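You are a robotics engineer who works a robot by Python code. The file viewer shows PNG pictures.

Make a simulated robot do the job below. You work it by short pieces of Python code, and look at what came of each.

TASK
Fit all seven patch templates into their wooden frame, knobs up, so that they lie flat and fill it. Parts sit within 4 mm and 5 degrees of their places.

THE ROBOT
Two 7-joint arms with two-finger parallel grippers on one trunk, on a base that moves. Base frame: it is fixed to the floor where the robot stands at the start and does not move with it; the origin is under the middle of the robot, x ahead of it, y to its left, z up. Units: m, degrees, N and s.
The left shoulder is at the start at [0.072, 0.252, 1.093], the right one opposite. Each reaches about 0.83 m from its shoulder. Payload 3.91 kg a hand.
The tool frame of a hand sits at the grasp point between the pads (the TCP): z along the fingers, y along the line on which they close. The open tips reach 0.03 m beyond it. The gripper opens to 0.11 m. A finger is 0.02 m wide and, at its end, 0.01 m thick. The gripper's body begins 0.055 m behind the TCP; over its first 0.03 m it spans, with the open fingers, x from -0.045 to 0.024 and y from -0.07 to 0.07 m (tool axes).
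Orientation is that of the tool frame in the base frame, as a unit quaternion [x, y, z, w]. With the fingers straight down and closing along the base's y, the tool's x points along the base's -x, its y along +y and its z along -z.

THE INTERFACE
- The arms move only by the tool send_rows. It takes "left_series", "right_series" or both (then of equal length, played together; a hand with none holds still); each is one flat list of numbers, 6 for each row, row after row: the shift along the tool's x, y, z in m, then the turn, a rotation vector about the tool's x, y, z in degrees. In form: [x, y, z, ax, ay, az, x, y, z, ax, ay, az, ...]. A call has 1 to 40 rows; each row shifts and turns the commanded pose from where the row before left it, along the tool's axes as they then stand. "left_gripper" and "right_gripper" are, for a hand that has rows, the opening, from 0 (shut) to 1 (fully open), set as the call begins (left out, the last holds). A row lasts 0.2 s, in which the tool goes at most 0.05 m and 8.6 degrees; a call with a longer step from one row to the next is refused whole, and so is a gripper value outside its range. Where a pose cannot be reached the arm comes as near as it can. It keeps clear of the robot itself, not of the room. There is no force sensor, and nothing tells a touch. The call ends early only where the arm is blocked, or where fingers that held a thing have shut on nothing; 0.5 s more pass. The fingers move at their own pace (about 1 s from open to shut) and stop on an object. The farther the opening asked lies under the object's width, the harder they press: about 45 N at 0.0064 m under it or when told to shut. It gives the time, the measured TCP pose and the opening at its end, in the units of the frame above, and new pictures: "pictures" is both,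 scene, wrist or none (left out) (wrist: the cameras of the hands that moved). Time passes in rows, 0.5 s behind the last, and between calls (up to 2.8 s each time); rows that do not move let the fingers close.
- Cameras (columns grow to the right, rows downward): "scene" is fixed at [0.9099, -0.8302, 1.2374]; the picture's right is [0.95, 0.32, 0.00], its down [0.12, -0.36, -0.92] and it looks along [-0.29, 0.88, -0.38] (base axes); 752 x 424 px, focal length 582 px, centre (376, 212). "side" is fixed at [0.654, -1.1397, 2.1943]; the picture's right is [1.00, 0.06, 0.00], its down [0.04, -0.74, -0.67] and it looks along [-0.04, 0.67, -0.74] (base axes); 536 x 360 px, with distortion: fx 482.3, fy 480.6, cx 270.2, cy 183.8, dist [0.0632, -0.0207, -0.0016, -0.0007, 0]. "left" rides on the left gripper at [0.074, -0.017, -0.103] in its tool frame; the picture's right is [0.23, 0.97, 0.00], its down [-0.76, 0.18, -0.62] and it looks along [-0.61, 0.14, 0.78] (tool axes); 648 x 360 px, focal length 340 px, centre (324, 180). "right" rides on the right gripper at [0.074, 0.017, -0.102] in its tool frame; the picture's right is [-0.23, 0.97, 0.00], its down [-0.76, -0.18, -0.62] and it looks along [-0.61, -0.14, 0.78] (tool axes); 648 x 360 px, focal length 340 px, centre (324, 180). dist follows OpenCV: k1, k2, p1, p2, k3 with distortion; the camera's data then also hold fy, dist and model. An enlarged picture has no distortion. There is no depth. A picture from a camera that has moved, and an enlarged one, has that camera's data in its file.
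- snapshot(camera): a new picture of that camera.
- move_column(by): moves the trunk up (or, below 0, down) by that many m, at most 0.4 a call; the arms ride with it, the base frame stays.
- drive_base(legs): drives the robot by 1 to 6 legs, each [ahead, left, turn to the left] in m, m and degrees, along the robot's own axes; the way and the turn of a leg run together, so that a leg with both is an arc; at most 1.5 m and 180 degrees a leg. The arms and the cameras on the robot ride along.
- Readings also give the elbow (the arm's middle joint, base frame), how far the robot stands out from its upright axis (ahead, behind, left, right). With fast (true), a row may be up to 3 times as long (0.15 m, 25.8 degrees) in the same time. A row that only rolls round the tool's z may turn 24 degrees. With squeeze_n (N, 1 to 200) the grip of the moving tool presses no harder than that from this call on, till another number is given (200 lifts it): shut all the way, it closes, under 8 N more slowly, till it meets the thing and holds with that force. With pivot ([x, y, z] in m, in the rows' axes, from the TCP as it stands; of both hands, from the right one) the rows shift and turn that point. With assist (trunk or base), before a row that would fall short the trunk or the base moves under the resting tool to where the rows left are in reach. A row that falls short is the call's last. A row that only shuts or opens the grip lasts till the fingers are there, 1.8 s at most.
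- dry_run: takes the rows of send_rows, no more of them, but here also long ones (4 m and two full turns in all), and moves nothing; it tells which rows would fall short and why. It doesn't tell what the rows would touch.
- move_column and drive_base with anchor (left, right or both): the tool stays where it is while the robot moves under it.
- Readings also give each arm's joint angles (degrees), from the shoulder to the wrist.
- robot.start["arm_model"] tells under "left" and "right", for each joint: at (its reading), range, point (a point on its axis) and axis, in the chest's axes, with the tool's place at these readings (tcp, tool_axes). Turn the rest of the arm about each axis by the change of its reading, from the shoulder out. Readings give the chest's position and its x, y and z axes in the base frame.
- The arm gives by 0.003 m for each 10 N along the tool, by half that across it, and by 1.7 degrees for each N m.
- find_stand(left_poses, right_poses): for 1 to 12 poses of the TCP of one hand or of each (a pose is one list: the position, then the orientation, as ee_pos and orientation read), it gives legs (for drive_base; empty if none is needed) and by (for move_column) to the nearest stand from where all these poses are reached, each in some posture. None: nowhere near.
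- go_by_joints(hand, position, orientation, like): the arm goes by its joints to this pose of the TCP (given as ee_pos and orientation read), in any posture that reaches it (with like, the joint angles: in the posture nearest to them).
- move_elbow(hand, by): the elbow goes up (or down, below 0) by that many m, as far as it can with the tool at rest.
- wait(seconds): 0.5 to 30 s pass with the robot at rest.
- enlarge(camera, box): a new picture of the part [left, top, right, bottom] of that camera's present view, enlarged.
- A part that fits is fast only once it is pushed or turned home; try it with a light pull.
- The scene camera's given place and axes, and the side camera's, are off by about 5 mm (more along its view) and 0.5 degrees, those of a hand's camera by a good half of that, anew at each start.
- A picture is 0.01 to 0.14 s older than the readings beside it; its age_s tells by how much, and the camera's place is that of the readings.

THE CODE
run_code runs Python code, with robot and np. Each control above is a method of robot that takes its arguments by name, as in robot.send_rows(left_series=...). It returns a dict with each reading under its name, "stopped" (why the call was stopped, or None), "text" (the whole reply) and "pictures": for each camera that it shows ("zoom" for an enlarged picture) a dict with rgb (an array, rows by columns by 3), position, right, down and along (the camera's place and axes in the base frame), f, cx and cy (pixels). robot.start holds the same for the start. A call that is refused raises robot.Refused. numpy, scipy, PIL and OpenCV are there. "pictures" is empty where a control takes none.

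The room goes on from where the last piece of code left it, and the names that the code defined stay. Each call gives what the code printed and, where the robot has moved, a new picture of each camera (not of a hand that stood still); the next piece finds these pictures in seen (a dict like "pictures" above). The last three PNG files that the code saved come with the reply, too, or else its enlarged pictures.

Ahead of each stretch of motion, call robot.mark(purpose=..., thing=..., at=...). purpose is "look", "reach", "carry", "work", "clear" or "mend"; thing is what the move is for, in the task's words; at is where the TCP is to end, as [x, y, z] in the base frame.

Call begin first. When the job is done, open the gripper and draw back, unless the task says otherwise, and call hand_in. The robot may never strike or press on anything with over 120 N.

Request:
begin()

```text
The code runs in /workdir/runs/start0.
clock: 0.0
left_ee_pos: [0.3706, 0.2242, 1.0733]
left_orientation: [0.001, 1.0, -0.001, 0.0]
left_width: 0.1098
left_joint angles: [123.1, 50.1, -58.6, 126.4, 113.1, -115.2, 82.0]
left_elbow: [0.3013, 0.4904, 1.1175]
right_ee_pos: [0.3426, -0.1289, 1.068]
right_orientation: [0.0, 1.0, 0.0, 0.0]
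right_width: 0.1102
right_joint angles: [121.8, 30.9, -57.5, 127.0, -67.3, 115.2, -78.4]
right_elbow: [0.3725, -0.4022, 1.1174]
trunk travel left (down, up): [-0.357, 0.157]
robot x, y, heading: [-0.0009, -0.0015, 0.1]
stands out: [0.438, 0.304, 0.566, 0.476]
chest position: [0.0546, -0.0001, 1.1031]
chest axes: [[0.8638, 0.0, -0.5039], [0.0, 1.0, 0.0], [0.5039, 0.0, 0.8638]]
at 0 s; pictures: scene, right, left, side
```

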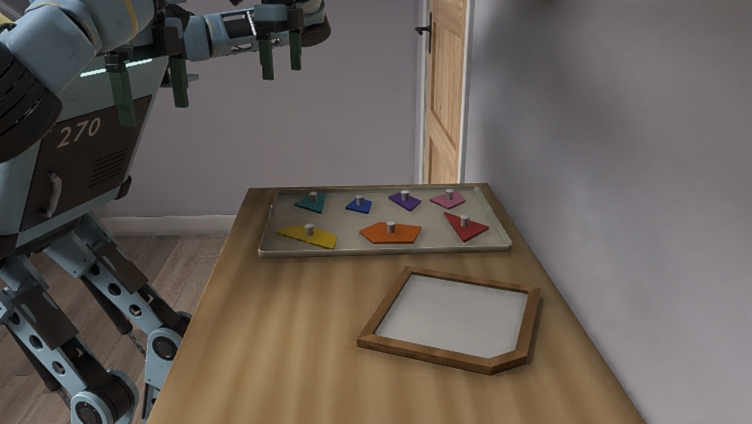

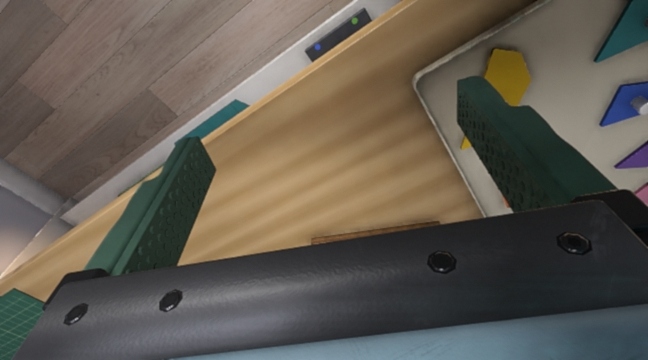

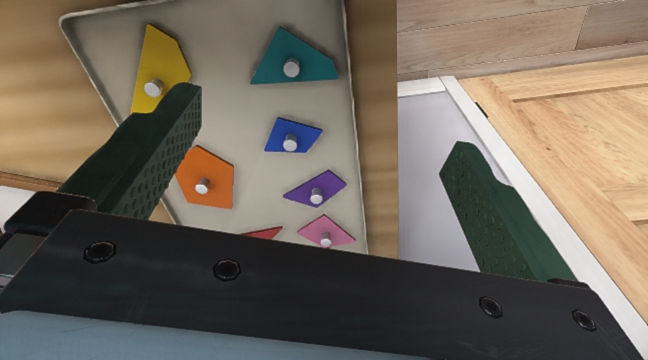

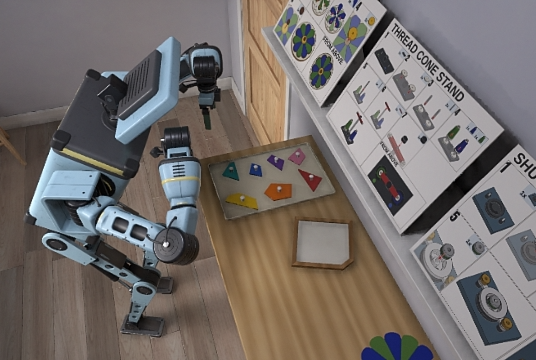

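```python
print(robot.start.keys())
for k,v in robot.start['pictures'].items():
    print(k,{a:(b if a!='rgb' else b.shape) for a,b in v.items()})
print(robot.start['arm_model'])
from PIL import Image
z1=robot.enlarge(camera='scene',box=[250,160,520,290])
z2=robot.enlarge(camera='scene',box=[340,250,560,390])
z3=robot.enlarge(camera='side',box=[200,125,370,285])
for z in (z1,z2,z3):
    print({a:(b if a!='rgb' else b.shape) for a,b in z['pictures']['zoom'].items()})
```

```text
dict_keys(['stopped', 'text', 'clock', 'left_ee_pos', 'left_orientation', 'left_width', 'left_joint angles', 'left_elbow', 'right_ee_pos', 'right_orientation', 'right_width', 'right_joint angles', 'right_elbow', 'trunk travel left (down, up)', 'robot x, y, heading', 'stands out', 'chest position', 'chest axes', 'pictures', 'arm_model'])
scene {'position': array([ 0.9099, -0.8302,  1.2374]), 'right': array([0.9484, 0.3171, 0.    ]), 'down': array([ 0.1205, -0.3605, -0.9249]), 'along': array([-0.2933,  0.8772, -0.3801]), 'f': 582.5, 'cx': 376.0, 'cy': 212.0, 'age_s': 0.042, 'rgb': (424, 752, 3)}
right {'position': array([ 0.2665, -0.1114,  1.17  ]), 'right': array([ 2.288e-01,  9.735e-01, -5.000e-04]), 'down': array([ 0.7608, -0.1785,  0.624 ]), 'along': array([ 0.6074, -0.1432, -0.7814]), 'f': 339.9, 'cx': 324.0, 'cy': 180.0, 'age_s': 0.046, 'rgb': (360, 648, 3)}
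left {'position': array([0.2958, 0.2081, 1.1736]), 'right': array([-2.271e-01,  9.738e-01, -4.000e-04]), 'down': array([0.7626, 0.1781, 0.6219]), 'along': array([ 0.6057,  0.141 , -0.7831]), 'f': 339.9, 'cx': 324.0, 'cy': 180.0, 'age_s': 0.052, 'rgb': (360, 648, 3)}
side {'position': array([ 0.654 , -1.1397,  2.1943]), 'right': array([0.9984, 0.0572, 0.    ]), 'down': array([ 0.0424, -0.7403, -0.6709]), 'along': array([-0.0384,  0.6698, -0.7415]), 'f': 482.3, 'cx': 270.2, 'cy': 183.8, 'fy': 480.6, 'dist': array([ 0.0632, -0.0207, -0.0016, -0.0007,  0.    ]), 'model': 'radial', 'age_s': 0.051, 'rgb': (360, 536, 3)}
{'left': {'at': [123.12, 50.11, -58.61, 126.37, 113.08, -115.17, 82.01], 'range': [[-66.0, 170.0], [-23.0, 147.0], [-147.0, 147.0], [2.0, 144.0], [-164.0, 164.0], [-115.0, 115.0], [-172.0, 172.0]], 'point': [[0.02, 0.182, 0.0], [0.02, 0.252, 0.0], [0.0736, 0.3286, 0.035], [0.2067, 0.4909, 0.1405], [0.2139, 0.4117, 0.2055], [0.1918, 0.2245, 0.2956], [0.2195, 0.2245, 0.2481]], 'axis': [[0.0, -1.0, 0.0], [-0.5464, 0.0, 0.8375], [-0.5371, -0.7672, -0.3505], [0.8011, -0.334, -0.4966], [0.106, 0.8958, -0.4316], [-0.8559, -0.1388, -0.4982], [-0.5032, 0.0012, 0.8642]], 'slides': [False, False, False, False, False, False, False], 'tcp': [0.2874, 0.2243, 0.1314], 'tool_axes': [[-0.8642, 0.0003, -0.5032], [0.0009, 1.0, -0.0009], [0.5032, -0.0012, -0.8642]]}, 'right': {'at': [121.82, 30.95, -57.46, 127.02, -67.31, 115.16, -78.4], 'range': [[-66.0, 170.0], [-23.0, 147.0], [-147.0, 147.0], [2.0, 144.0], [-164.0, 164.0], [-115.0, 115.0], [-172.0, 172.0]], 'point': [[0.02, -0.182, 0.0], [0.02, -0.252, 0.0], [0.0928, -0.3033, 0.0452], [0.2651, -0.4014, 0.1711], [0.2476, -0.3135, 0.2213], [0.1701, -0.1283, 0.2788], [0.1978, -0.1283, 0.2313]], 'axis': [[0.0, -1.0, 0.0], [0.5273,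 0.0, -0.8497], [0.7287, -0.5142, 0.4522], [-0.6795, -0.4613, 0.5704], [-0.3711, 0.8869, 0.2752], [-0.846, -0.2007, -0.4939], [0.5043, -0.0005, -0.8635]], 'slides': [False, False, False, False, False, False, False], 'tcp': [0.2659, -0.1283, 0.1147], 'tool_axes': [[-0.8635, 0.0003, -0.5043], [0.0005, 1.0, -0.0003], [0.5043, -0.0005, -0.8635]]}}
{'position': array([ 0.9099, -0.8302,  1.2374]), 'right': array([0.9484, 0.3171, 0.    ]), 'down': array([ 0.1205, -0.3605, -0.9249]), 'along': array([-0.2933,  0.8772, -0.3801]), 'f': 1622.3, 'cx': 350.9, 'cy': 175.8, 'age_s': 0.042, 'rgb': (424, 752, 3)}
{'position': array([ 0.9099, -0.8302,  1.2374]), 'right': array([0.9484, 0.3171, 0.    ]), 'down': array([ 0.1205, -0.3605, -0.9249]), 'along': array([-0.2933,  0.8772, -0.3801]), 'f': 1764.0, 'cx': 151.9, 'cy': -115.1, 'age_s': 0.042, 'rgb': (424, 752, 3)}
{'position': array([ 0.654 , -1.1397,  2.1943]), 'right': array([0.9984, 0.0572, 0.    ]), 'down': array([ 0.0424, -0.7403, -0.6709]), 'along': array([-0.0384,  0.6698, -0.7415]), 'f': 1075.0, 'cx': 235.0, 'cy': 131.3, 'age_s': 0.051, 'rgb': (357, 536, 3)}
at 0 s; pictures: 002_zoom.png, 003_zoom.png, 004_zoom.png
```

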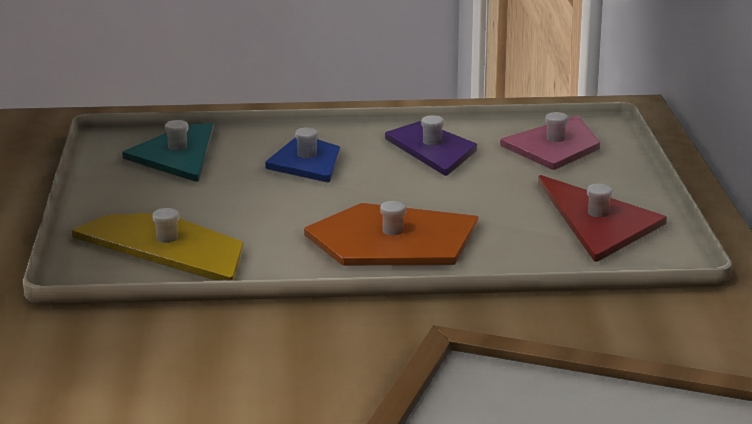

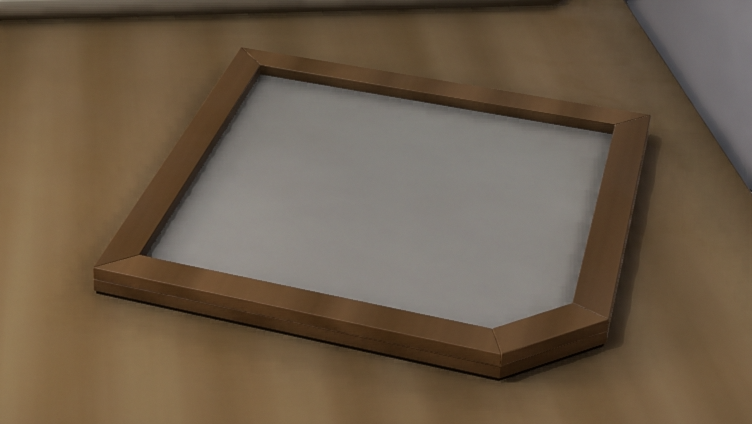

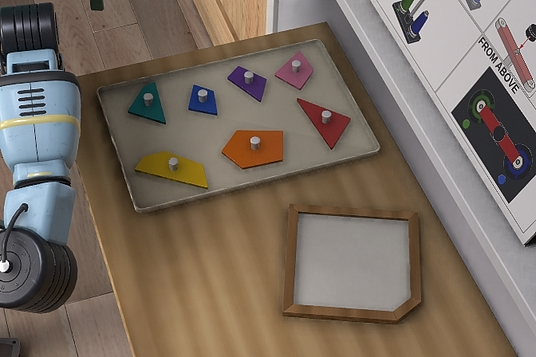

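```python
import cv2, os, pickle
from scipy.spatial.transform import Rotation as Rot
S0=robot.start['pictures']
def ray(c,u,v):
    if 'dist' in c and c.get('dist') is not None:
        K=np.array([[c['f'],0,c['cx']],[0,c['fy'],c['cy']],[0,0,1]])
        x,y=cv2.undistortPoints(np.array([[[u,v]]],float),K,np.array(c['dist'])).ravel()
    else:
        x=(u-c['cx'])/c['f']; y=(v-c['cy'])/c.get('fy',c['f'])
    d=x*c['right']+y*c['down']+c['along']
    return d/np.linalg.norm(d)
def onz(c,u,v,z):
    d=ray(c,u,v); return c['position']+d*(z-c['position'][2])/d[2]
def proj(c,P):
    P=np.atleast_2d(P)-c['position']
    zc=P@c['along']
    return np.stack([c['cx']+c['f']*(P@c['right'])/zc, c['cy']+c.get('fy',c['f'])*(P@c['down'])/zc],-1)
def tri(obs):
    A=np.zeros((3,3));b=np.zeros(3)
    for c,u,v in obs:
        d=ray(c,u,v);M=np.eye(3)-np.outer(d,d);A+=M;b+=M@c['position']
    P=np.linalg.solve(A,b)
    res=[np.linalg.norm(np.cross(ray(c,u,v),P-c['position'])) for c,u,v in obs]
    return P,np.array(res)
def zoom(cam,box): return robot.enlarge(camera=cam,box=[float(b) for b in box])['pictures']['zoom']
Z1=z1['pictures']['zoom'];Z2=z2['pictures']['zoom'];Z3=z3['pictures']['zoom']
kn={'teal':((176,125),(148,96),(291,68)),'blue':((306,132),(203,93),(290,144)),'purple':((432,120),(249,74),(316,198)),'pink':((556,117),(296,63),(326,241)),
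'yellow':((166,213),(173,160),(153,88)),'orange':((392,206),(255,140),(202,187)),'red':((599,189),(326,114),None)}
for k,(a,b,c) in kn.items():
    print(k,tri([(Z1,*a),(Z3,*b)]), tri([(Z1,*a),(Z3,*b),(S0['left'],*c)]) if c else '')
zl=zoom('left',[100,10,380,260])
zl2=zoom('right',[420,0,648,200])
```

```text
teal (array([0.42759865, 0.18732886, 0.81542485]), array([0.00656106, 0.00656106])) (array([0.42758333, 0.19848709, 0.81053282]), array([0.00382309, 0.01088092, 0.00800439]))
blue (array([0.52575073, 0.19699425, 0.81847722]), array([0.00664381, 0.00664381])) (array([0.52429695, 0.21326068, 0.81060973]), array([0.00465972, 0.01124445, 0.00715341]))
purple (array([0.60574588, 0.24812076, 0.81945798]), array([0.00659505, 0.00659505])) (array([0.60460831, 0.26434758, 0.81200847]), array([0.00480972, 0.01070851, 0.00615228]))
pink (array([0.69101783, 0.27983867, 0.82084492]), array([0.00708918, 0.00708918])) (array([0.69015276, 0.29894553, 0.8118207 ]), array([0.00588999, 0.01119101, 0.00576776]))
yellow (array([0.48602904, 0.04185131, 0.81321864]), array([0.00633837, 0.00633837])) (array([0.48656822, 0.05141164, 0.80811527]), array([0.00403623, 0.01025254, 0.00758081]))
orange (array([0.62359854, 0.09067404, 0.817417  ]), array([0.00660709, 0.00660709])) (array([0.62301682, 0.10663832, 0.80859482]), array([0.00489164, 0.01098634, 0.00668944]))
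red (array([0.7459336 , 0.15525675, 0.82038524]), array([0.00702506, 0.00702506]))
at 0 s; pictures: 005_zoom.png, 006_zoom.png
```

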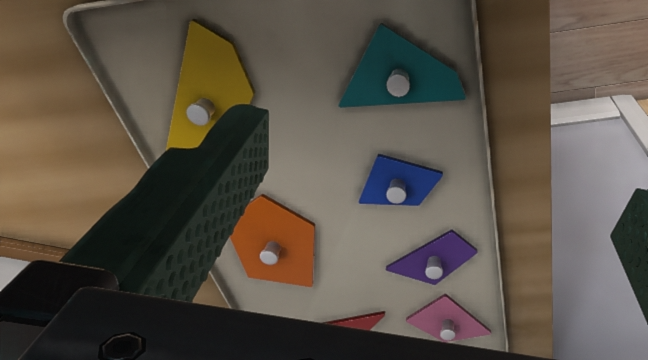

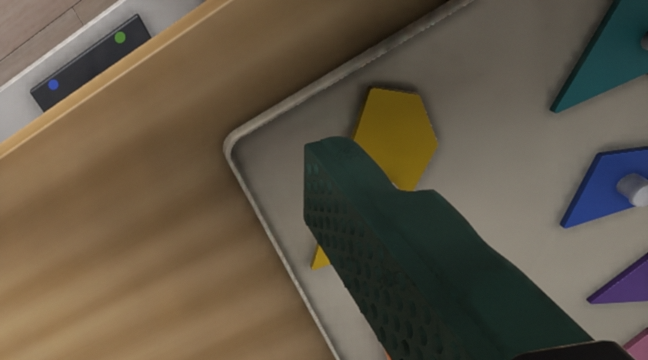

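```python
names=['teal','blue','purple','pink','yellow','orange','red']
cs={'teal':(311,203),'blue':(359,205),'purple':(405,201),'pink':(448,200),'yellow':(307,236),'orange':(391,233),'red':(466,226)}
cd={'teal':(231,171),'blue':(256,170),'purple':(275,162),'pink':(297,157),'yellow':(242,201),'orange':(279,191),'red':(310,180)}
cl={'teal':(294,56),'blue':(293,136),'purple':(315,188),'pink':(326,230),'yellow':(160,70),'orange':(205,178)}
ZS={};ZD={};ZL={}
for k in names:
    u,v=cs[k]; ZS[k]=zoom('scene',[u-47,v-26.5,u+47,v+26.5])
    u,v=cd[k]; ZD[k]=zoom('side',[u-33.5,v-22.5,u+33.5,v+22.5])
    if k in cl:
        u,v=cl[k]; ZL[k]=zoom('left',[u-90,v-50,u+90,v+50])
for k in names: print(ZS[k]['f'],ZS[k]['rgb'].shape,ZD[k]['f'],ZD[k]['rgb'].shape)
def mosaic(ims,ncol,fn):
    h=max(i.shape[0] for i in ims);w=max(i.shape[1] for i in ims)
    nr=(len(ims)+ncol-1)//ncol
    M=np.zeros((nr*h,ncol*w,3),np.uint8)
    for n,i in enumerate(ims):
        M[(n//ncol)*h:(n//ncol)*h+i.shape[0],(n%ncol)*w:(n%ncol)*w+i.shape[1]]=i
    Image.fromarray(M).save(fn)
mosaic([ZS[k]['rgb'] for k in names],2,'ms.png')
mosaic([ZD[k]['rgb'] for k in names],3,'md.png')
mosaic([ZL[k]['rgb'] for k in cl],2,'ml.png')
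```

```text
4659.7 (424, 752, 3) 3823.8 (357, 536, 3)
4659.7 (424, 752, 3) 3816.9 (357, 536, 3)
4659.7 (424, 752, 3) 3816.9 (357, 536, 3)
4659.7 (424, 752, 3) 3823.8 (357, 536, 3)
4659.7 (424, 752, 3) 3816.9 (357, 536, 3)
4659.7 (424, 752, 3) 3816.9 (357, 536, 3)
4659.7 (424, 752, 3) 3816.9 (357, 536, 3)
at 0 s; pictures: ms.png, md.png, ml.png
```

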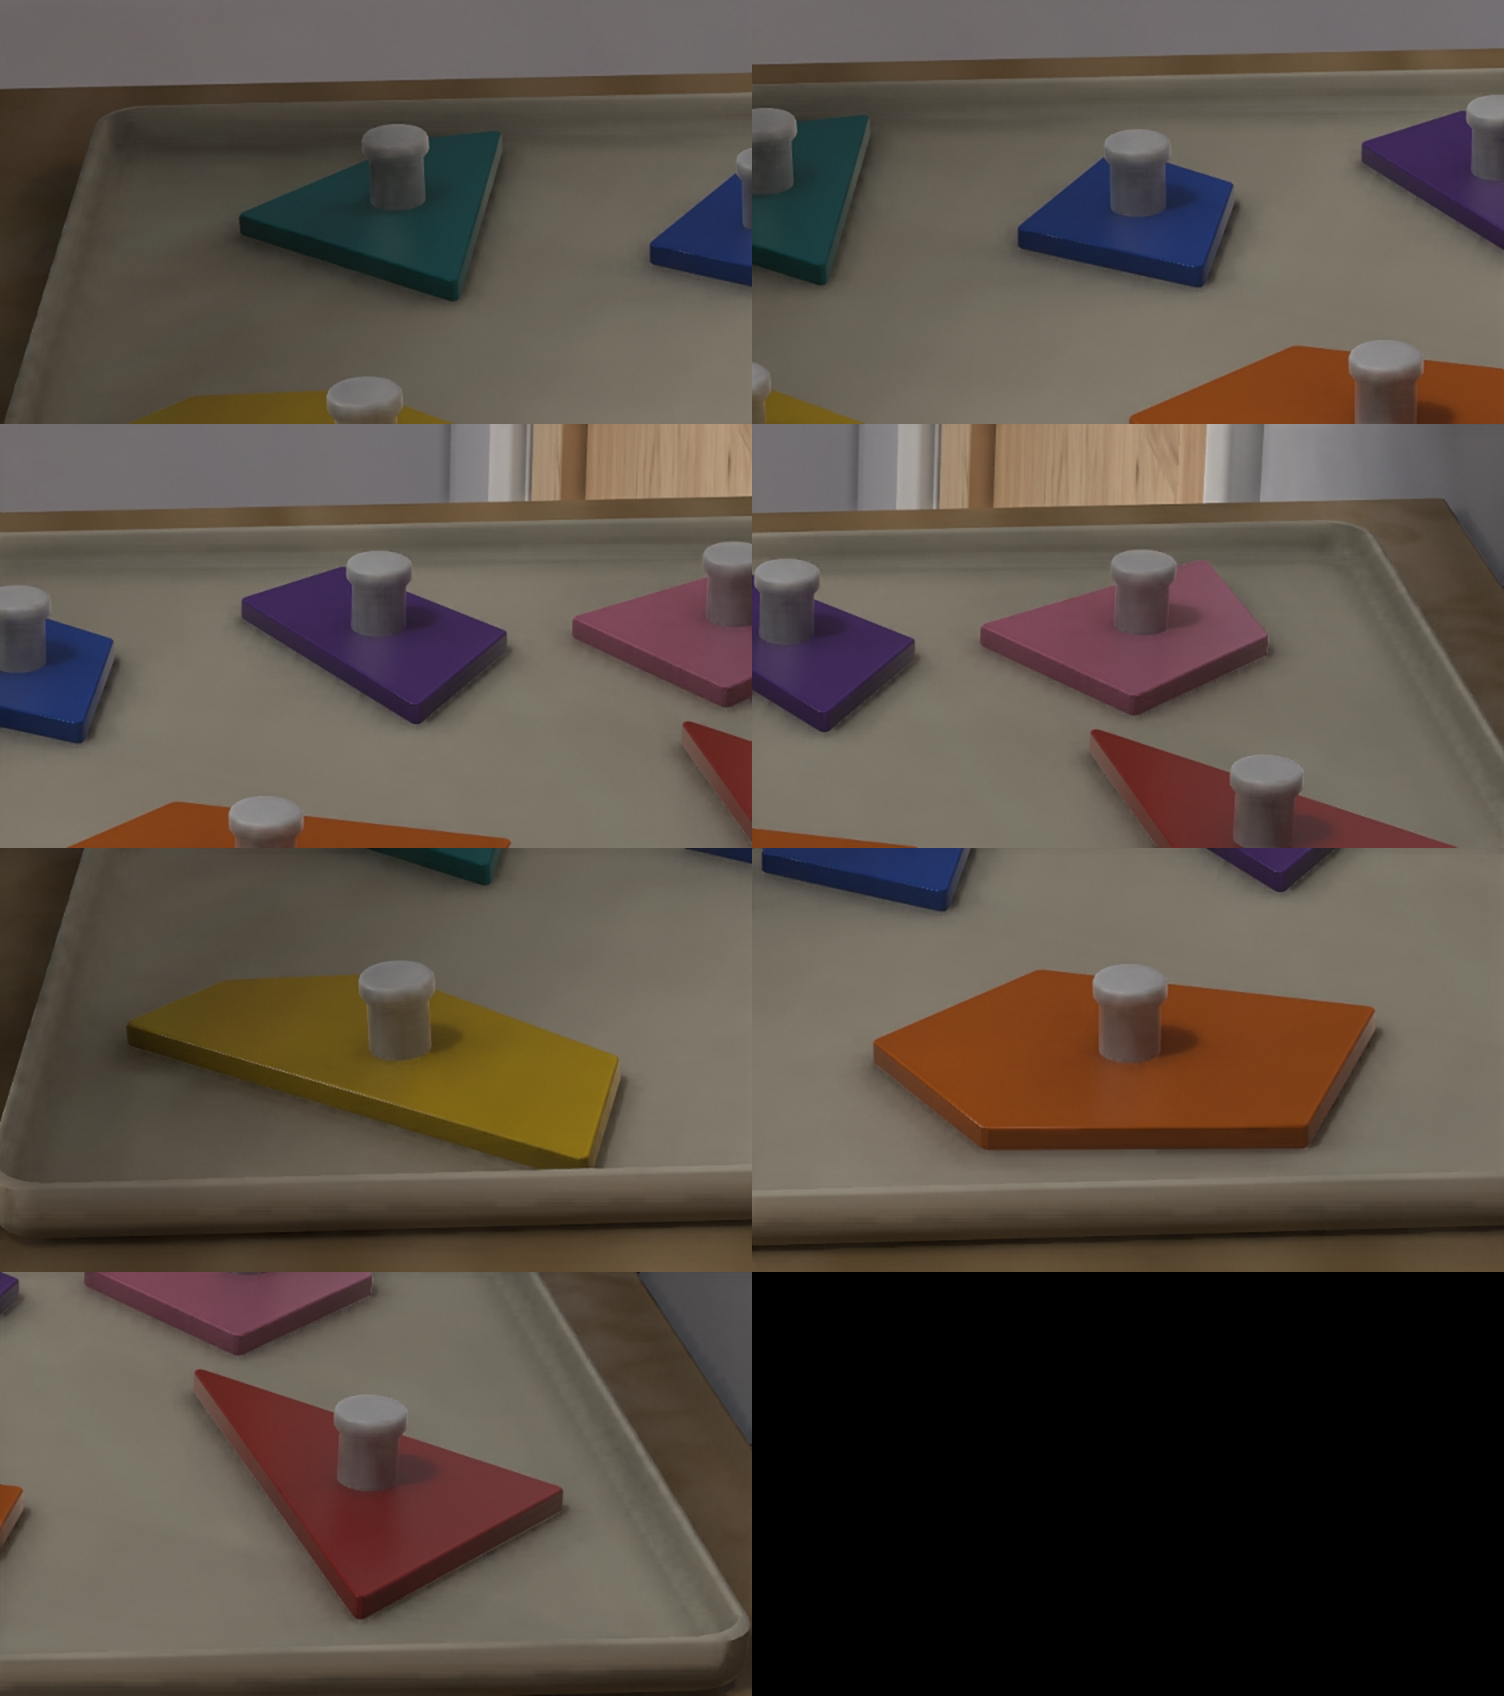

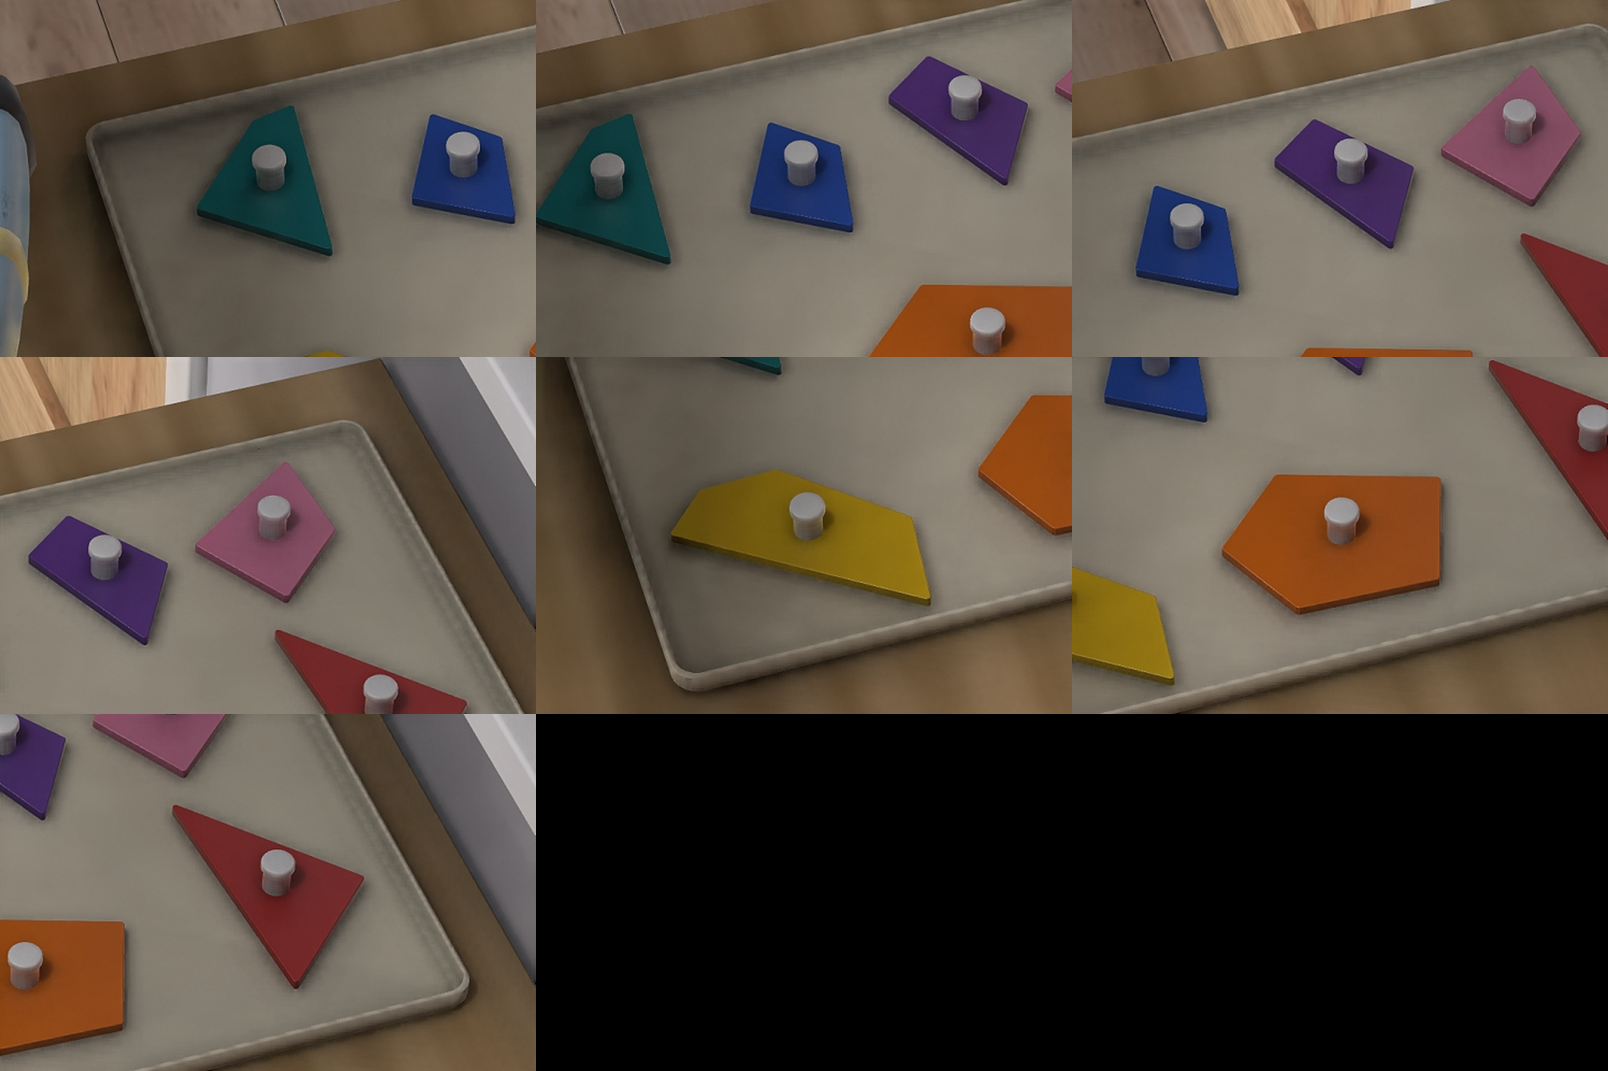

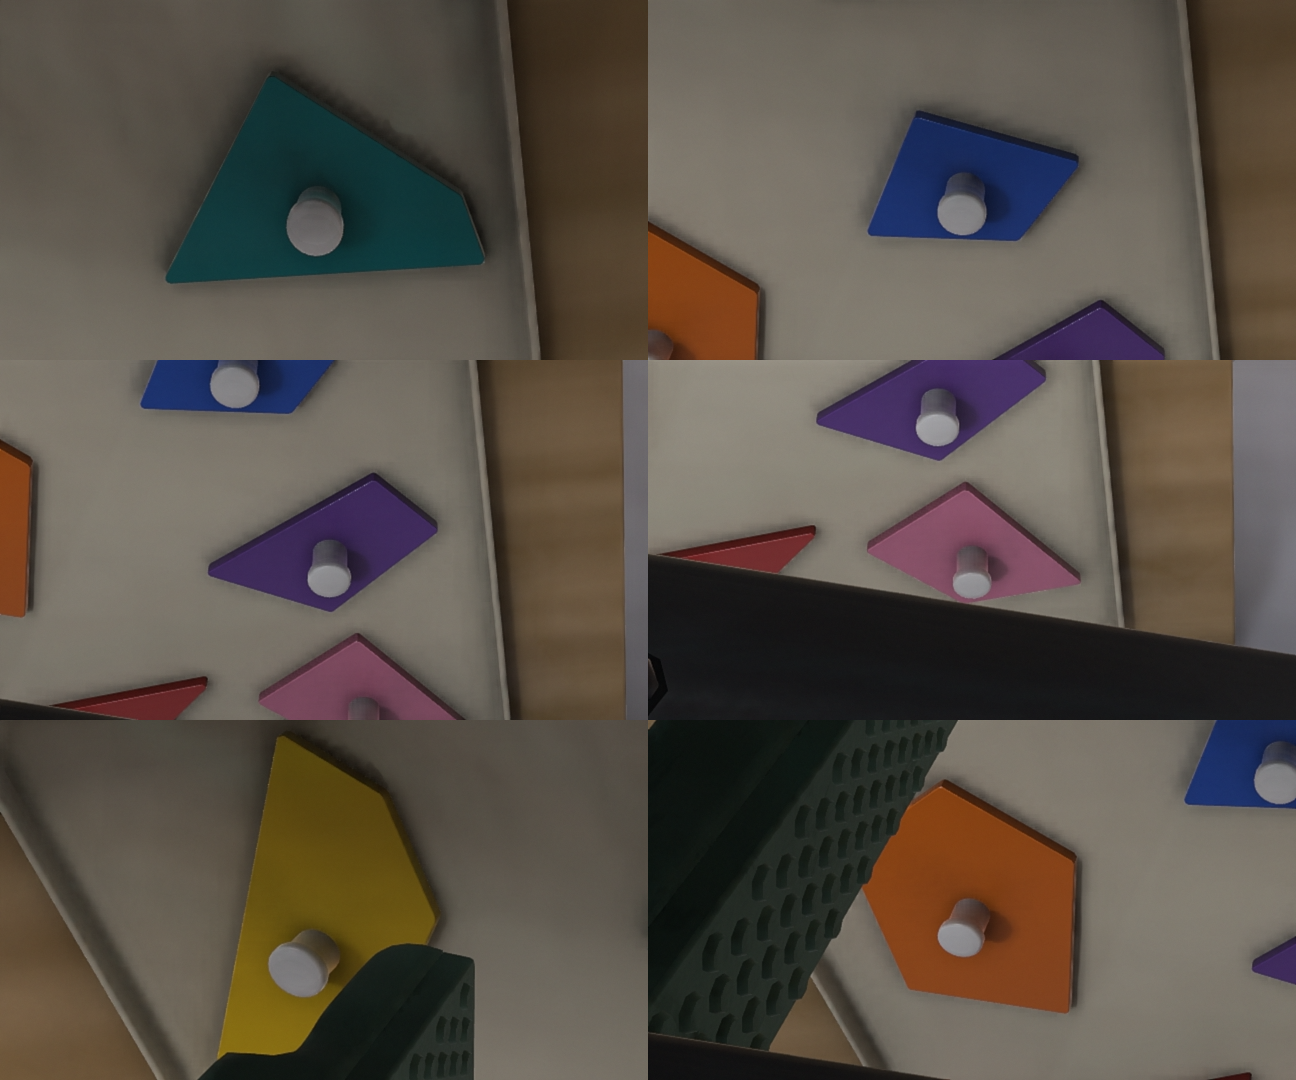

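```python
FS=[zoom('scene',[u-47,v-26.5,u+47,v+26.5]) for u,v in [(420,280),(515,295),(385,335),(505,355)]]
FD=zoom('side',[325-48,245-32,325+48,245+32])
mosaic([f['rgb'] for f in FS],2,'ms.png')
ZR=[zoom('right',[u-90,v-50,u+90,v+50]) for u,v in [(500,95),(558,60),(558,150),(375,235)]]
mosaic([f['rgb'] for f in ZR],2,'mr.png')
Image.fromarray(FD['rgb']).resize((1608,1071),Image.BICUBIC).save('md.png')
```

```text
at 0 s; pictures: ms.png, mr.png, md.png
```

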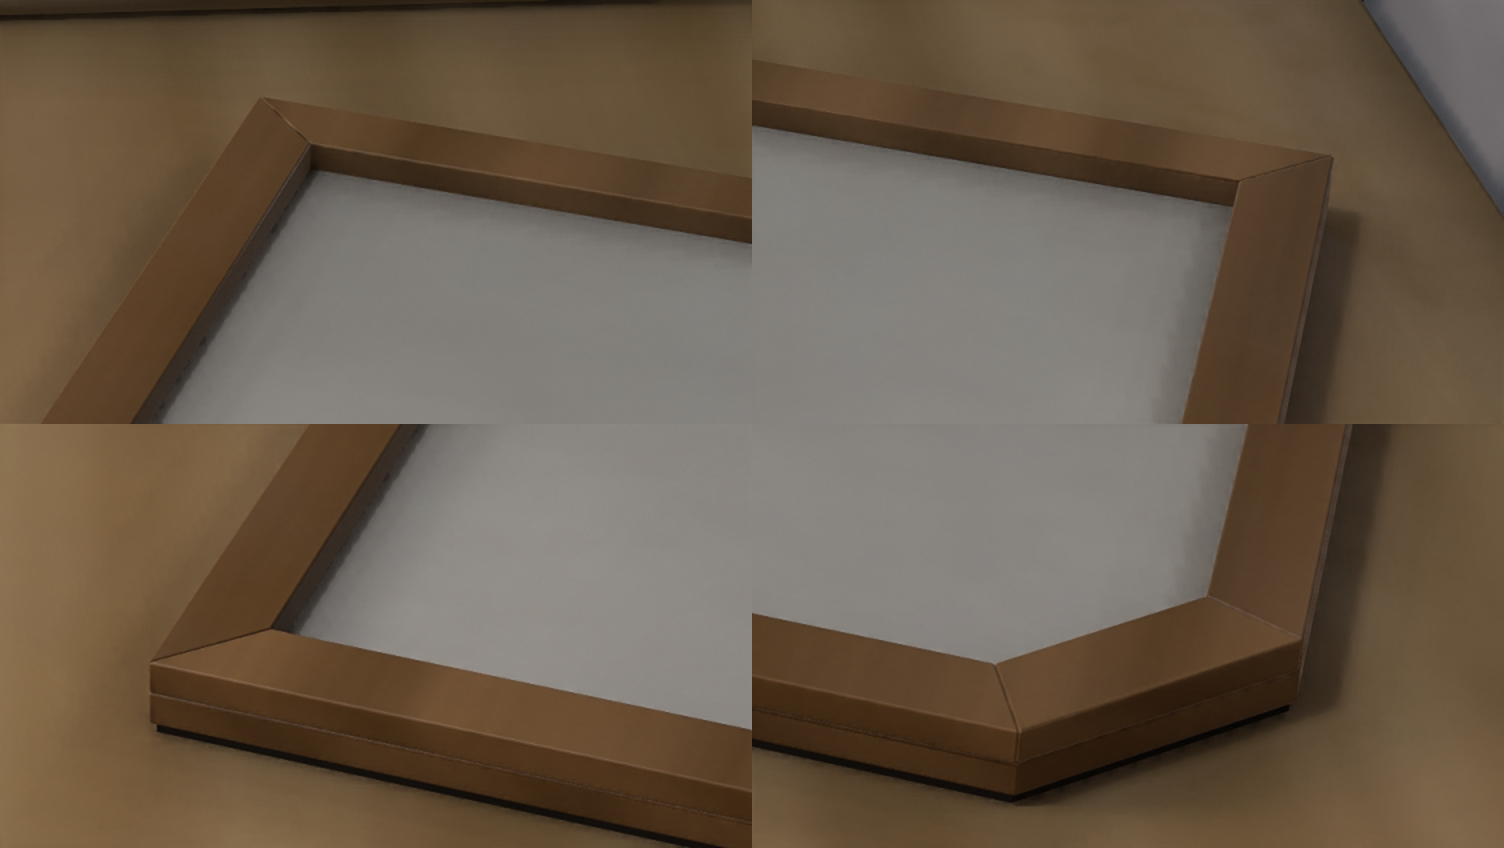

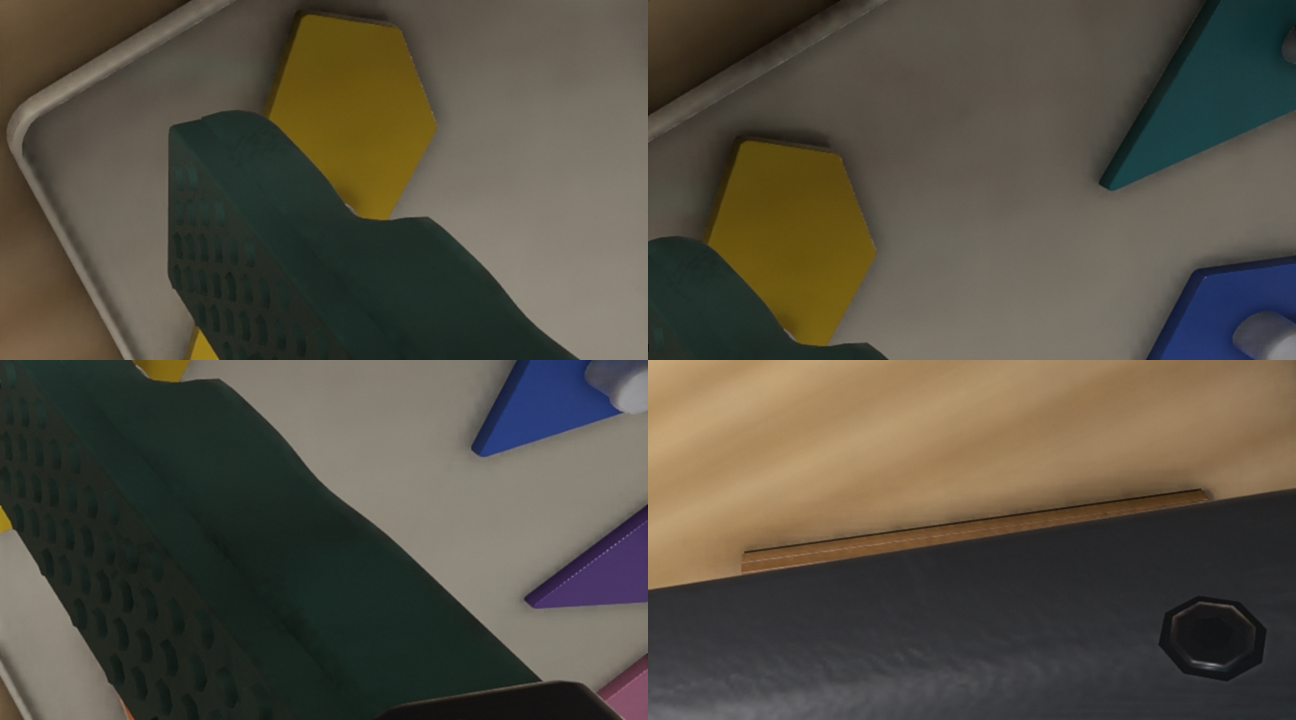

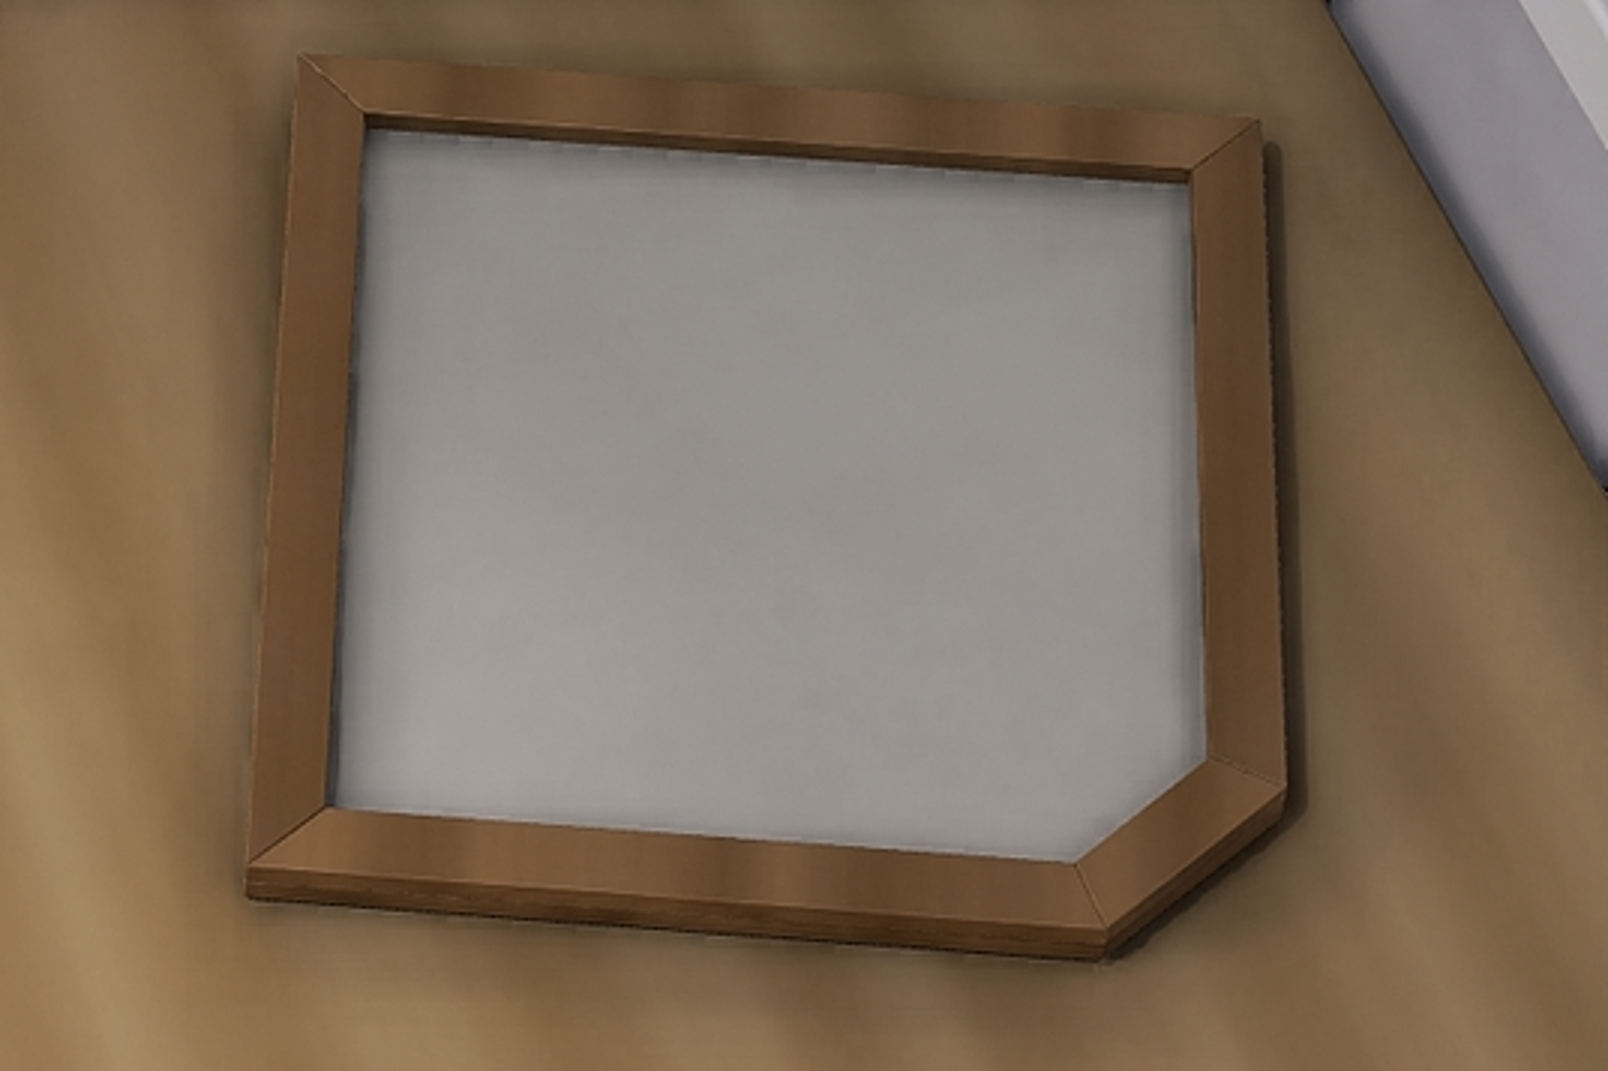

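```python
from scipy.optimize import least_squares
OBS=[] # (camname, camdict, pointname, u, v)
def add(cam,c,off,pre,d,sc=1):
    for n,(u,v) in d.items(): OBS.append((cam,{k:x for k,x in c.items() if k!='rgb'},pre+'_'+n,(u-off[0])/sc,(v-off[1])/sc))
sd={'teal':dict(A=(240,214),B=(457,282),C=(502,131),K=(395,138)),
'blue':dict(A=(1018,229),B=(1202,268),C=(1234,184),K=(1137,143)),
'purple':dict(A=(241,600),B=(417,707),C=(508,632),D=(343,566),K=(379,564)),
'pink':dict(A=(980,626),B=(1135,697),C=(1268,635),D=(1208,560),K=(1143,563)),
'yellow':dict(A=(126,1024),B=(587,1160),C=(619,1056),E=(225,981),K=(396,977)),
'orange':dict(A=(873,1042),B=(984,1129),C=(1308,1127),D=(1375,1007),E=(1040,969),K=(1130,980)),
'red':dict(A=(194,1369),B=(360,1598),C=(564,1490),K=(370,1410))}
dd={'teal':dict(A=(197,209),B=(332,251),C=(293,105),D=(251,121),K=(269,158)),
'blue':dict(A=(751,207),B=(853,227),C=(840,146),D=(769,122),K=(801,153)),
'purple':dict(A=(1275,160),B=(1393,243),C=(1414,167),D=(1313,119),K=(1351,151)),
'pink':dict(A=(195,546),B=(287,596),C=(335,528),D=(287,461),K=(274,508)),
'yellow':dict(A=(671,535),B=(931,600),C=(912,517),D=(776,469),E=(700,490),K=(807,506)),
'orange':dict(A=(1222,549),B=(1298,608),C=(1440,580),D=(1441,477),E=(1276,474),K=(1342,511)),
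'red':dict(A=(172,805),B=(296,983),C=(364,877),K=(278,862))}
ld={'teal':dict(A=(272,73),B=(165,283),C=(485,263),D=(461,194),K=(315,228)),
'blue':dict(A=(917,117),B=(867,236),C=(1019,240),D=(1079,161),K=(962,213)),
'purple':dict(A=(374,481),B=(207,574),C=(332,611),D=(438,530),K=(329,579)),
'pink':dict(A=(966,489),B=(866,551),D=(1081,582),K=(972,583)),
'yellow':dict(A=(278,737),E=(383,796),D=(437,920),K=(299,970)),
'orange':dict(A=(942,786),E=(1075,861),D=(1069,1013),C=(909,988),K=(961,937))}
for n,k in enumerate(names):
    add('scene',ZS[k],(752*(n%2),424*(n//2)),k,sd[k])
    add('side',ZD[k],(536*(n%3),357*(n//3)),k,dd[k])
    if k in ld: add('left',ZL[k],(648*(n%2),360*(n//2)),k,ld[k])
add('right',ZR[0],(0,0),'yellow',dict(A=(303,14),E=(399,28),D=(437,126)))
add('right',ZR[1],(648,0),'teal',dict(B=(1111,191)));add('right',ZR[1],(648,0),'blue',dict(A=(1201,273)))
add('right',ZR[2],(0,360),'blue',dict(B=(483,457)));add('right',ZR[2],(0,360),'purple',dict(B=(533,608)))
add('scene',FS[0],(0,0),'frame',dict(F0=(310,145),O0=(262,97)))
add('scene',FS[1],(752,0),'frame',dict(F4=(1239,181),O4=(1333,156)))
add('scene',FS[2],(0,424),'frame',dict(F1=(272,629),O1=(150,662)))
add('scene',FS[3],(752,424),'frame',dict(F2=(996,665),O2=(1018,734),F3=(1208,597),O3=(1302,637)))
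add('side',FD,(0,0),'frame',dict(F0=(365,113),F4=(1191,171),F1=(328,806),F2=(1075,864),F3=(1208,758),O0=(300,53),O4=(1260,120),O1=(247,866),O2=(1107,930),O3=(1286,787)),3)
cams=['scene','side','left','right']
def corr(c,p):
    R=np.stack([c['right'],c['down'],c['along']],1)
    U,_,Vt=np.linalg.svd(R);R=U@Vt
    R2=R@Rot.from_rotvec(p[3:6]).as_matrix()
    o=dict(c);o['position']=c['position']+R@p[:3];o['right'],o['down'],o['along']=R2.T
    return o
def plane(n): return 2 if n.startswith('frame') else (1 if n.endswith('_K') else 0)
def BA():
    pts=sorted({o[2] for o in OBS}); idx={n:i for i,n in enumerate(pts)}
    z0=np.array([0.79,0.81,0.795]); xy=np.zeros((len(pts),2))
    for o in OBS: xy[idx[o[2]]]=onz(o[1],o[3],o[4],z0[plane(o[2])])[:2]
    x0=np.r_[np.zeros(24),z0,xy.ravel()]
    def f(x):
        cp=x[:24].reshape(4,6);z=x[24:27];xy=x[27:].reshape(-1,2);r=[]
        for cam,c,n,u,v in OBS:
            r+=list((proj(corr(c,cp[cams.index(cam)]),np.r_[xy[idx[n]],z[plane(n)]])[0]-(u,v))/1.2)
        for i in range(4):
            s=1 if i<2 else .55
            r+=list(cp[i]/(s*np.array([.004,.004,.007,.006,.006,.006])))
        return np.array(r)
    s=least_squares(f,x0,x_scale=0.001,loss='soft_l1',f_scale=2)
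    x=s.x;cov=np.linalg.inv(s.jac.T@s.jac)
    print('rms',np.sqrt(np.mean(s.fun[:-24]**2))*1.2,'z',x[24:27],np.sqrt(np.diag(cov))[24:31]); print(np.round(s.fun[-24:].reshape(4,6),2))
    return {c:x[6*i:6*i+6] for i,c in enumerate(cams)},{n:np.r_[x[27+2*i:29+2*i],x[24+plane(n)]] for n,i in idx.items()}
CP,PT=BA()
np.set_printoptions(precision=4,suppress=True,linewidth=150)
def desc(P):
    e=np.roll(P,-1,0)-P;L=np.linalg.norm(e,axis=1);a=np.degrees(np.arctan2(e[:,1],e[:,0]))
    ang=180-((a-np.roll(a,1))%360)
    area=.5*np.sum(P[:,0]*np.roll(P[:,1],-1)-P[:,1]*np.roll(P[:,0],-1))
    return np.round(L*1000,1),np.round(ang,1),round(area*1e6),np.round(a,1)
POLY={k:np.array([PT[k+'_'+c][:2] for c in 'ABCDE' if k+'_'+c in PT]) for k in names}
FR=np.array([PT['frame_F%d'%i][:2] for i in range(5)])
for k in names: print(k,PT[k+'_K'],*desc(POLY[k]))
print(FR,*desc(FR)); print(sum(desc(POLY[k])[2] for k in names))
```

```text
rms 0.6389664525121158 z [0.7881198  0.80590278 0.79213893] [0.00273323 0.00268917 0.00279131 0.00219347 0.00213909 0.00225111
 0.00212108]
[[ 0.79 -0.42  0.2  -1.4   0.14  0.84]
 [ 0.26 -0.34 -0.44  0.58  1.03 -0.13]
 [-0.61 -0.96 -0.74  1.38 -0.85 -0.31]
 [ 0.53  0.03  0.45  0.72 -0.31  0.32]]
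teal [0.433  0.2007 0.8059] [ 75.9 105.3  24.1  66.6] [ 90.3  54.4  73.9 141.5] 3746 [ -18.9  106.7 -147.1 -108.6]
blue [0.5304 0.2157 0.8059] [54.  56.9 40.9 60.9] [ 96.4  68.8 121.7  73.1] 2626 [-10.5 100.7 159.  -94.1]
purple [0.6119 0.2677 0.8059] [85.4 56.5 63.2 36.8] [101.   57.6 111.8  89.6] 3204 [ -41.6   80.8  149.  -120.6]
pink [0.6987 0.3024 0.8059] [60.2 57.8 55.9 81.9] [ 90.5  79.  127.8  62.7] 3742 [ -36.    65.   117.3 -125.4]
yellow [0.4922 0.0504 0.8059] [132.3  53.1  73.2  39.2  31.1] [ 83.9  61.4 125.4 135.2 134.2] 5668 [ -14.4  104.3  158.9 -156.3 -110.4]
orange [0.6302 0.1065 0.8059] [53.5 72.  67.4 82.1 56.4] [107.6 118.8 107.1  89.3 117.1] 7362 [ -42.7   18.4   91.3 -178.  -115.1]
red [0.7539 0.1767 0.8059] [134.2  80.9 108. ] [37.1 53.6 89.3] 4369 [-61.9  64.5 155.2]
[[ 0.7077 -0.0357]
 [ 0.7025 -0.2169]
 [ 0.8559 -0.2219]
 [ 0.8851 -0.1942]
 [ 0.8895 -0.0405]] [181.4 153.5  40.2 153.8 181.8] [ 90.1  90.2 134.7 135.1  89.9] 32666 [-91.7  -1.9  43.4  88.4 178.5]
30717
at 0 s; pictures: none, as the robot has not moved
```

```python
SC=corr(S0['scene'],CP['scene']);SD=corr(S0['side'],CP['side'])
zt=0.779
print('table',[onz(SC,u,v,zt) for u,v in [(248,188),(487,183),(645,423),(148,423)]])
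print('floor corner', onz(corr(FS[0],CP['scene']),312,169,0.787),PT['frame_F0'])
# adjacency: (piece, edge idx, other, edge idx)
E=lambda k,s:'ABCDE'.index(s)
ADJ=[('yellow','C','frame',1),('yellow','D','frame',2),('yellow','E','frame',3),('teal','A','frame',1),('teal','D','frame',0),
('blue','A','frame',3),('purple','C','frame',3),('purple','D','frame',4),('pink','B','frame',4),('red','B','frame',4),('red','C','frame',0),
('yellow','B','teal','B'),('orange','A','teal','B'),('orange','B','yellow','A'),('blue','D','yellow','A'),('blue','C','orange','C'),('blue','B','purple','B'),
('pink','A','purple','A'),('pink','D','orange','D'),('pink','C','red','A'),('orange','E','red','A'),('teal','C','red','A')]
def R2(a): a=np.radians(a);return np.array([[np.cos(a),-np.sin(a)],[np.sin(a),np.cos(a)]])
def edge(P,s):
    i=s if isinstance(s,int) else 'ABCDE'.index(s); return P[i],P[(i+1)%len(P)]
def solve_layout(LOC,FR,init=None):
    if init is None:
        init={}
        pl={'frame':FR}
        for a,ea,b,eb in ADJ:
            if a not in pl and b in pl:
                p,q=edge(LOC[a],ea);r,s=edge(pl[b],eb)
                if b!='frame': r,s=s,r
                ang=np.degrees(np.arctan2(*(s-r)[::-1])-np.arctan2(*(q-p)[::-1])); ang=(ang+180)%360-180
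                t=(r+s)/2-R2(ang)@(p+q)/2
                init[a]=np.r_[t,ang];pl[a]=LOC[a]@R2(ang).T+t
    def f(x):
        pl={k:LOC[k]@R2(x[3*i+2]).T+x[3*i:3*i+2] for i,k in enumerate(names)};pl['frame']=FR;r=[]
        for a,ea,b,eb in ADJ:
            p,q=edge(pl[a],ea);u,v=edge(pl[b],eb);d=(v-u)/np.linalg.norm(v-u);n=np.array([d[1],-d[0]])
            if b=='frame': n=-n
            g=x[22] if b=='frame' else x[21]
            r+=[((p-u)@n-g)*1000,((q-u)@n-g)*1000]
        return np.array(r+[(x[21]-x[22])*300])
    s=least_squares(f,np.r_[np.concatenate([init[k] for k in names]),.0015,.0015])
    print('gaps',s.x[21:]*1000,'res',np.round(s.fun,2))
    return {k:s.x[3*i:3*i+3] for i,k in enumerate(names)}
LOC={k:POLY[k]-PT[k+'_K'][:2] for k in names}
TG=solve_layout(LOC,FR)
for k in names: print(k,PT[k+'_K'],TG[k])
COL=dict(teal=(0,140,140),blue=(30,60,220),purple=(120,40,180),pink=(240,120,160),yellow=(230,200,0),orange=(240,120,0),red=(210,30,30))
def drawlay(fn):
    im=np.full((900,900,3),255,np.uint8);c=FR.mean(0)+[-.012,.012]
    tp=lambda P:np.round((np.c_[(P-c)[:,0],-(P-c)[:,1]]*4200+450)*16).astype(np.int32)
    cv2.polylines(im,[tp(FR)],True,(0,0,0),1,cv2.LINE_AA,4)
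    for k in names:
        cv2.fillPoly(im,[tp(LOC[k]@R2(TG[k][2]).T+TG[k][:2])],COL[k],cv2.LINE_AA,4)
        cv2.circle(im,tuple(int(a) for a in tp(TG[k][None,:2])[0]//16),38,(220,220,220),-1)
    Image.fromarray(im).save(fn)
drawlay('lay.png')
zz=zoom('side',[230,0,536,360]);Image.fromarray(zz['rgb']).save('a.png')
zf=zoom('scene',[80,0,340,146]);Image.fromarray(zf['rgb']).save('b.png')
```

```text
table [array([0.2475, 0.2529, 0.779 ]), array([0.7562, 0.4494, 0.779 ]), array([ 1.0327, -0.2651,  0.779 ]), array([ 0.5165, -0.4334,  0.779 ])]
floor corner [ 0.7083 -0.0361  0.787 ] [ 0.7077 -0.0357  0.7921]
gaps [1.282  1.6004] res [-0.28  0.02  0.15 -0.02 -0.12  0.24  0.06  0.35 -0.5  -0.09 -0.29  0.02 -0.06 -0.08 -0.01  0.17 -0.35  0.14  0.44 -0.15 -0.18  0.57  0.25  0.01
 -0.09 -0.2  -0.02 -0.08  0.02  0.07 -0.26 -0.07  0.18 -0.02 -0.11  0.03 -0.01 -0.21  0.21 -0.26 -0.02 -0.15  0.67  0.04 -0.1 ]
teal [0.433  0.2007 0.8059] [ 0.7321 -0.1852 17.2733]
blue [0.5304 0.2157 0.8059] [ 0.8584 -0.1405 99.1994]
purple [0.6119 0.2677 0.8059] [  0.863   -0.0804 -60.617 ]
pink [0.6987 0.3024 0.8059] [  0.8098  -0.0679 113.9037]
yellow [0.4922 0.0504 0.8059] [   0.8249   -0.1912 -160.5288]
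orange [0.6302 0.1065 0.8059] [  0.7807  -0.1295 -13.3689]
red [0.7539 0.1767 0.8059] [  0.7349  -0.0752 113.5053]
at 0 s; pictures: lay.png, a.png, b.png
```

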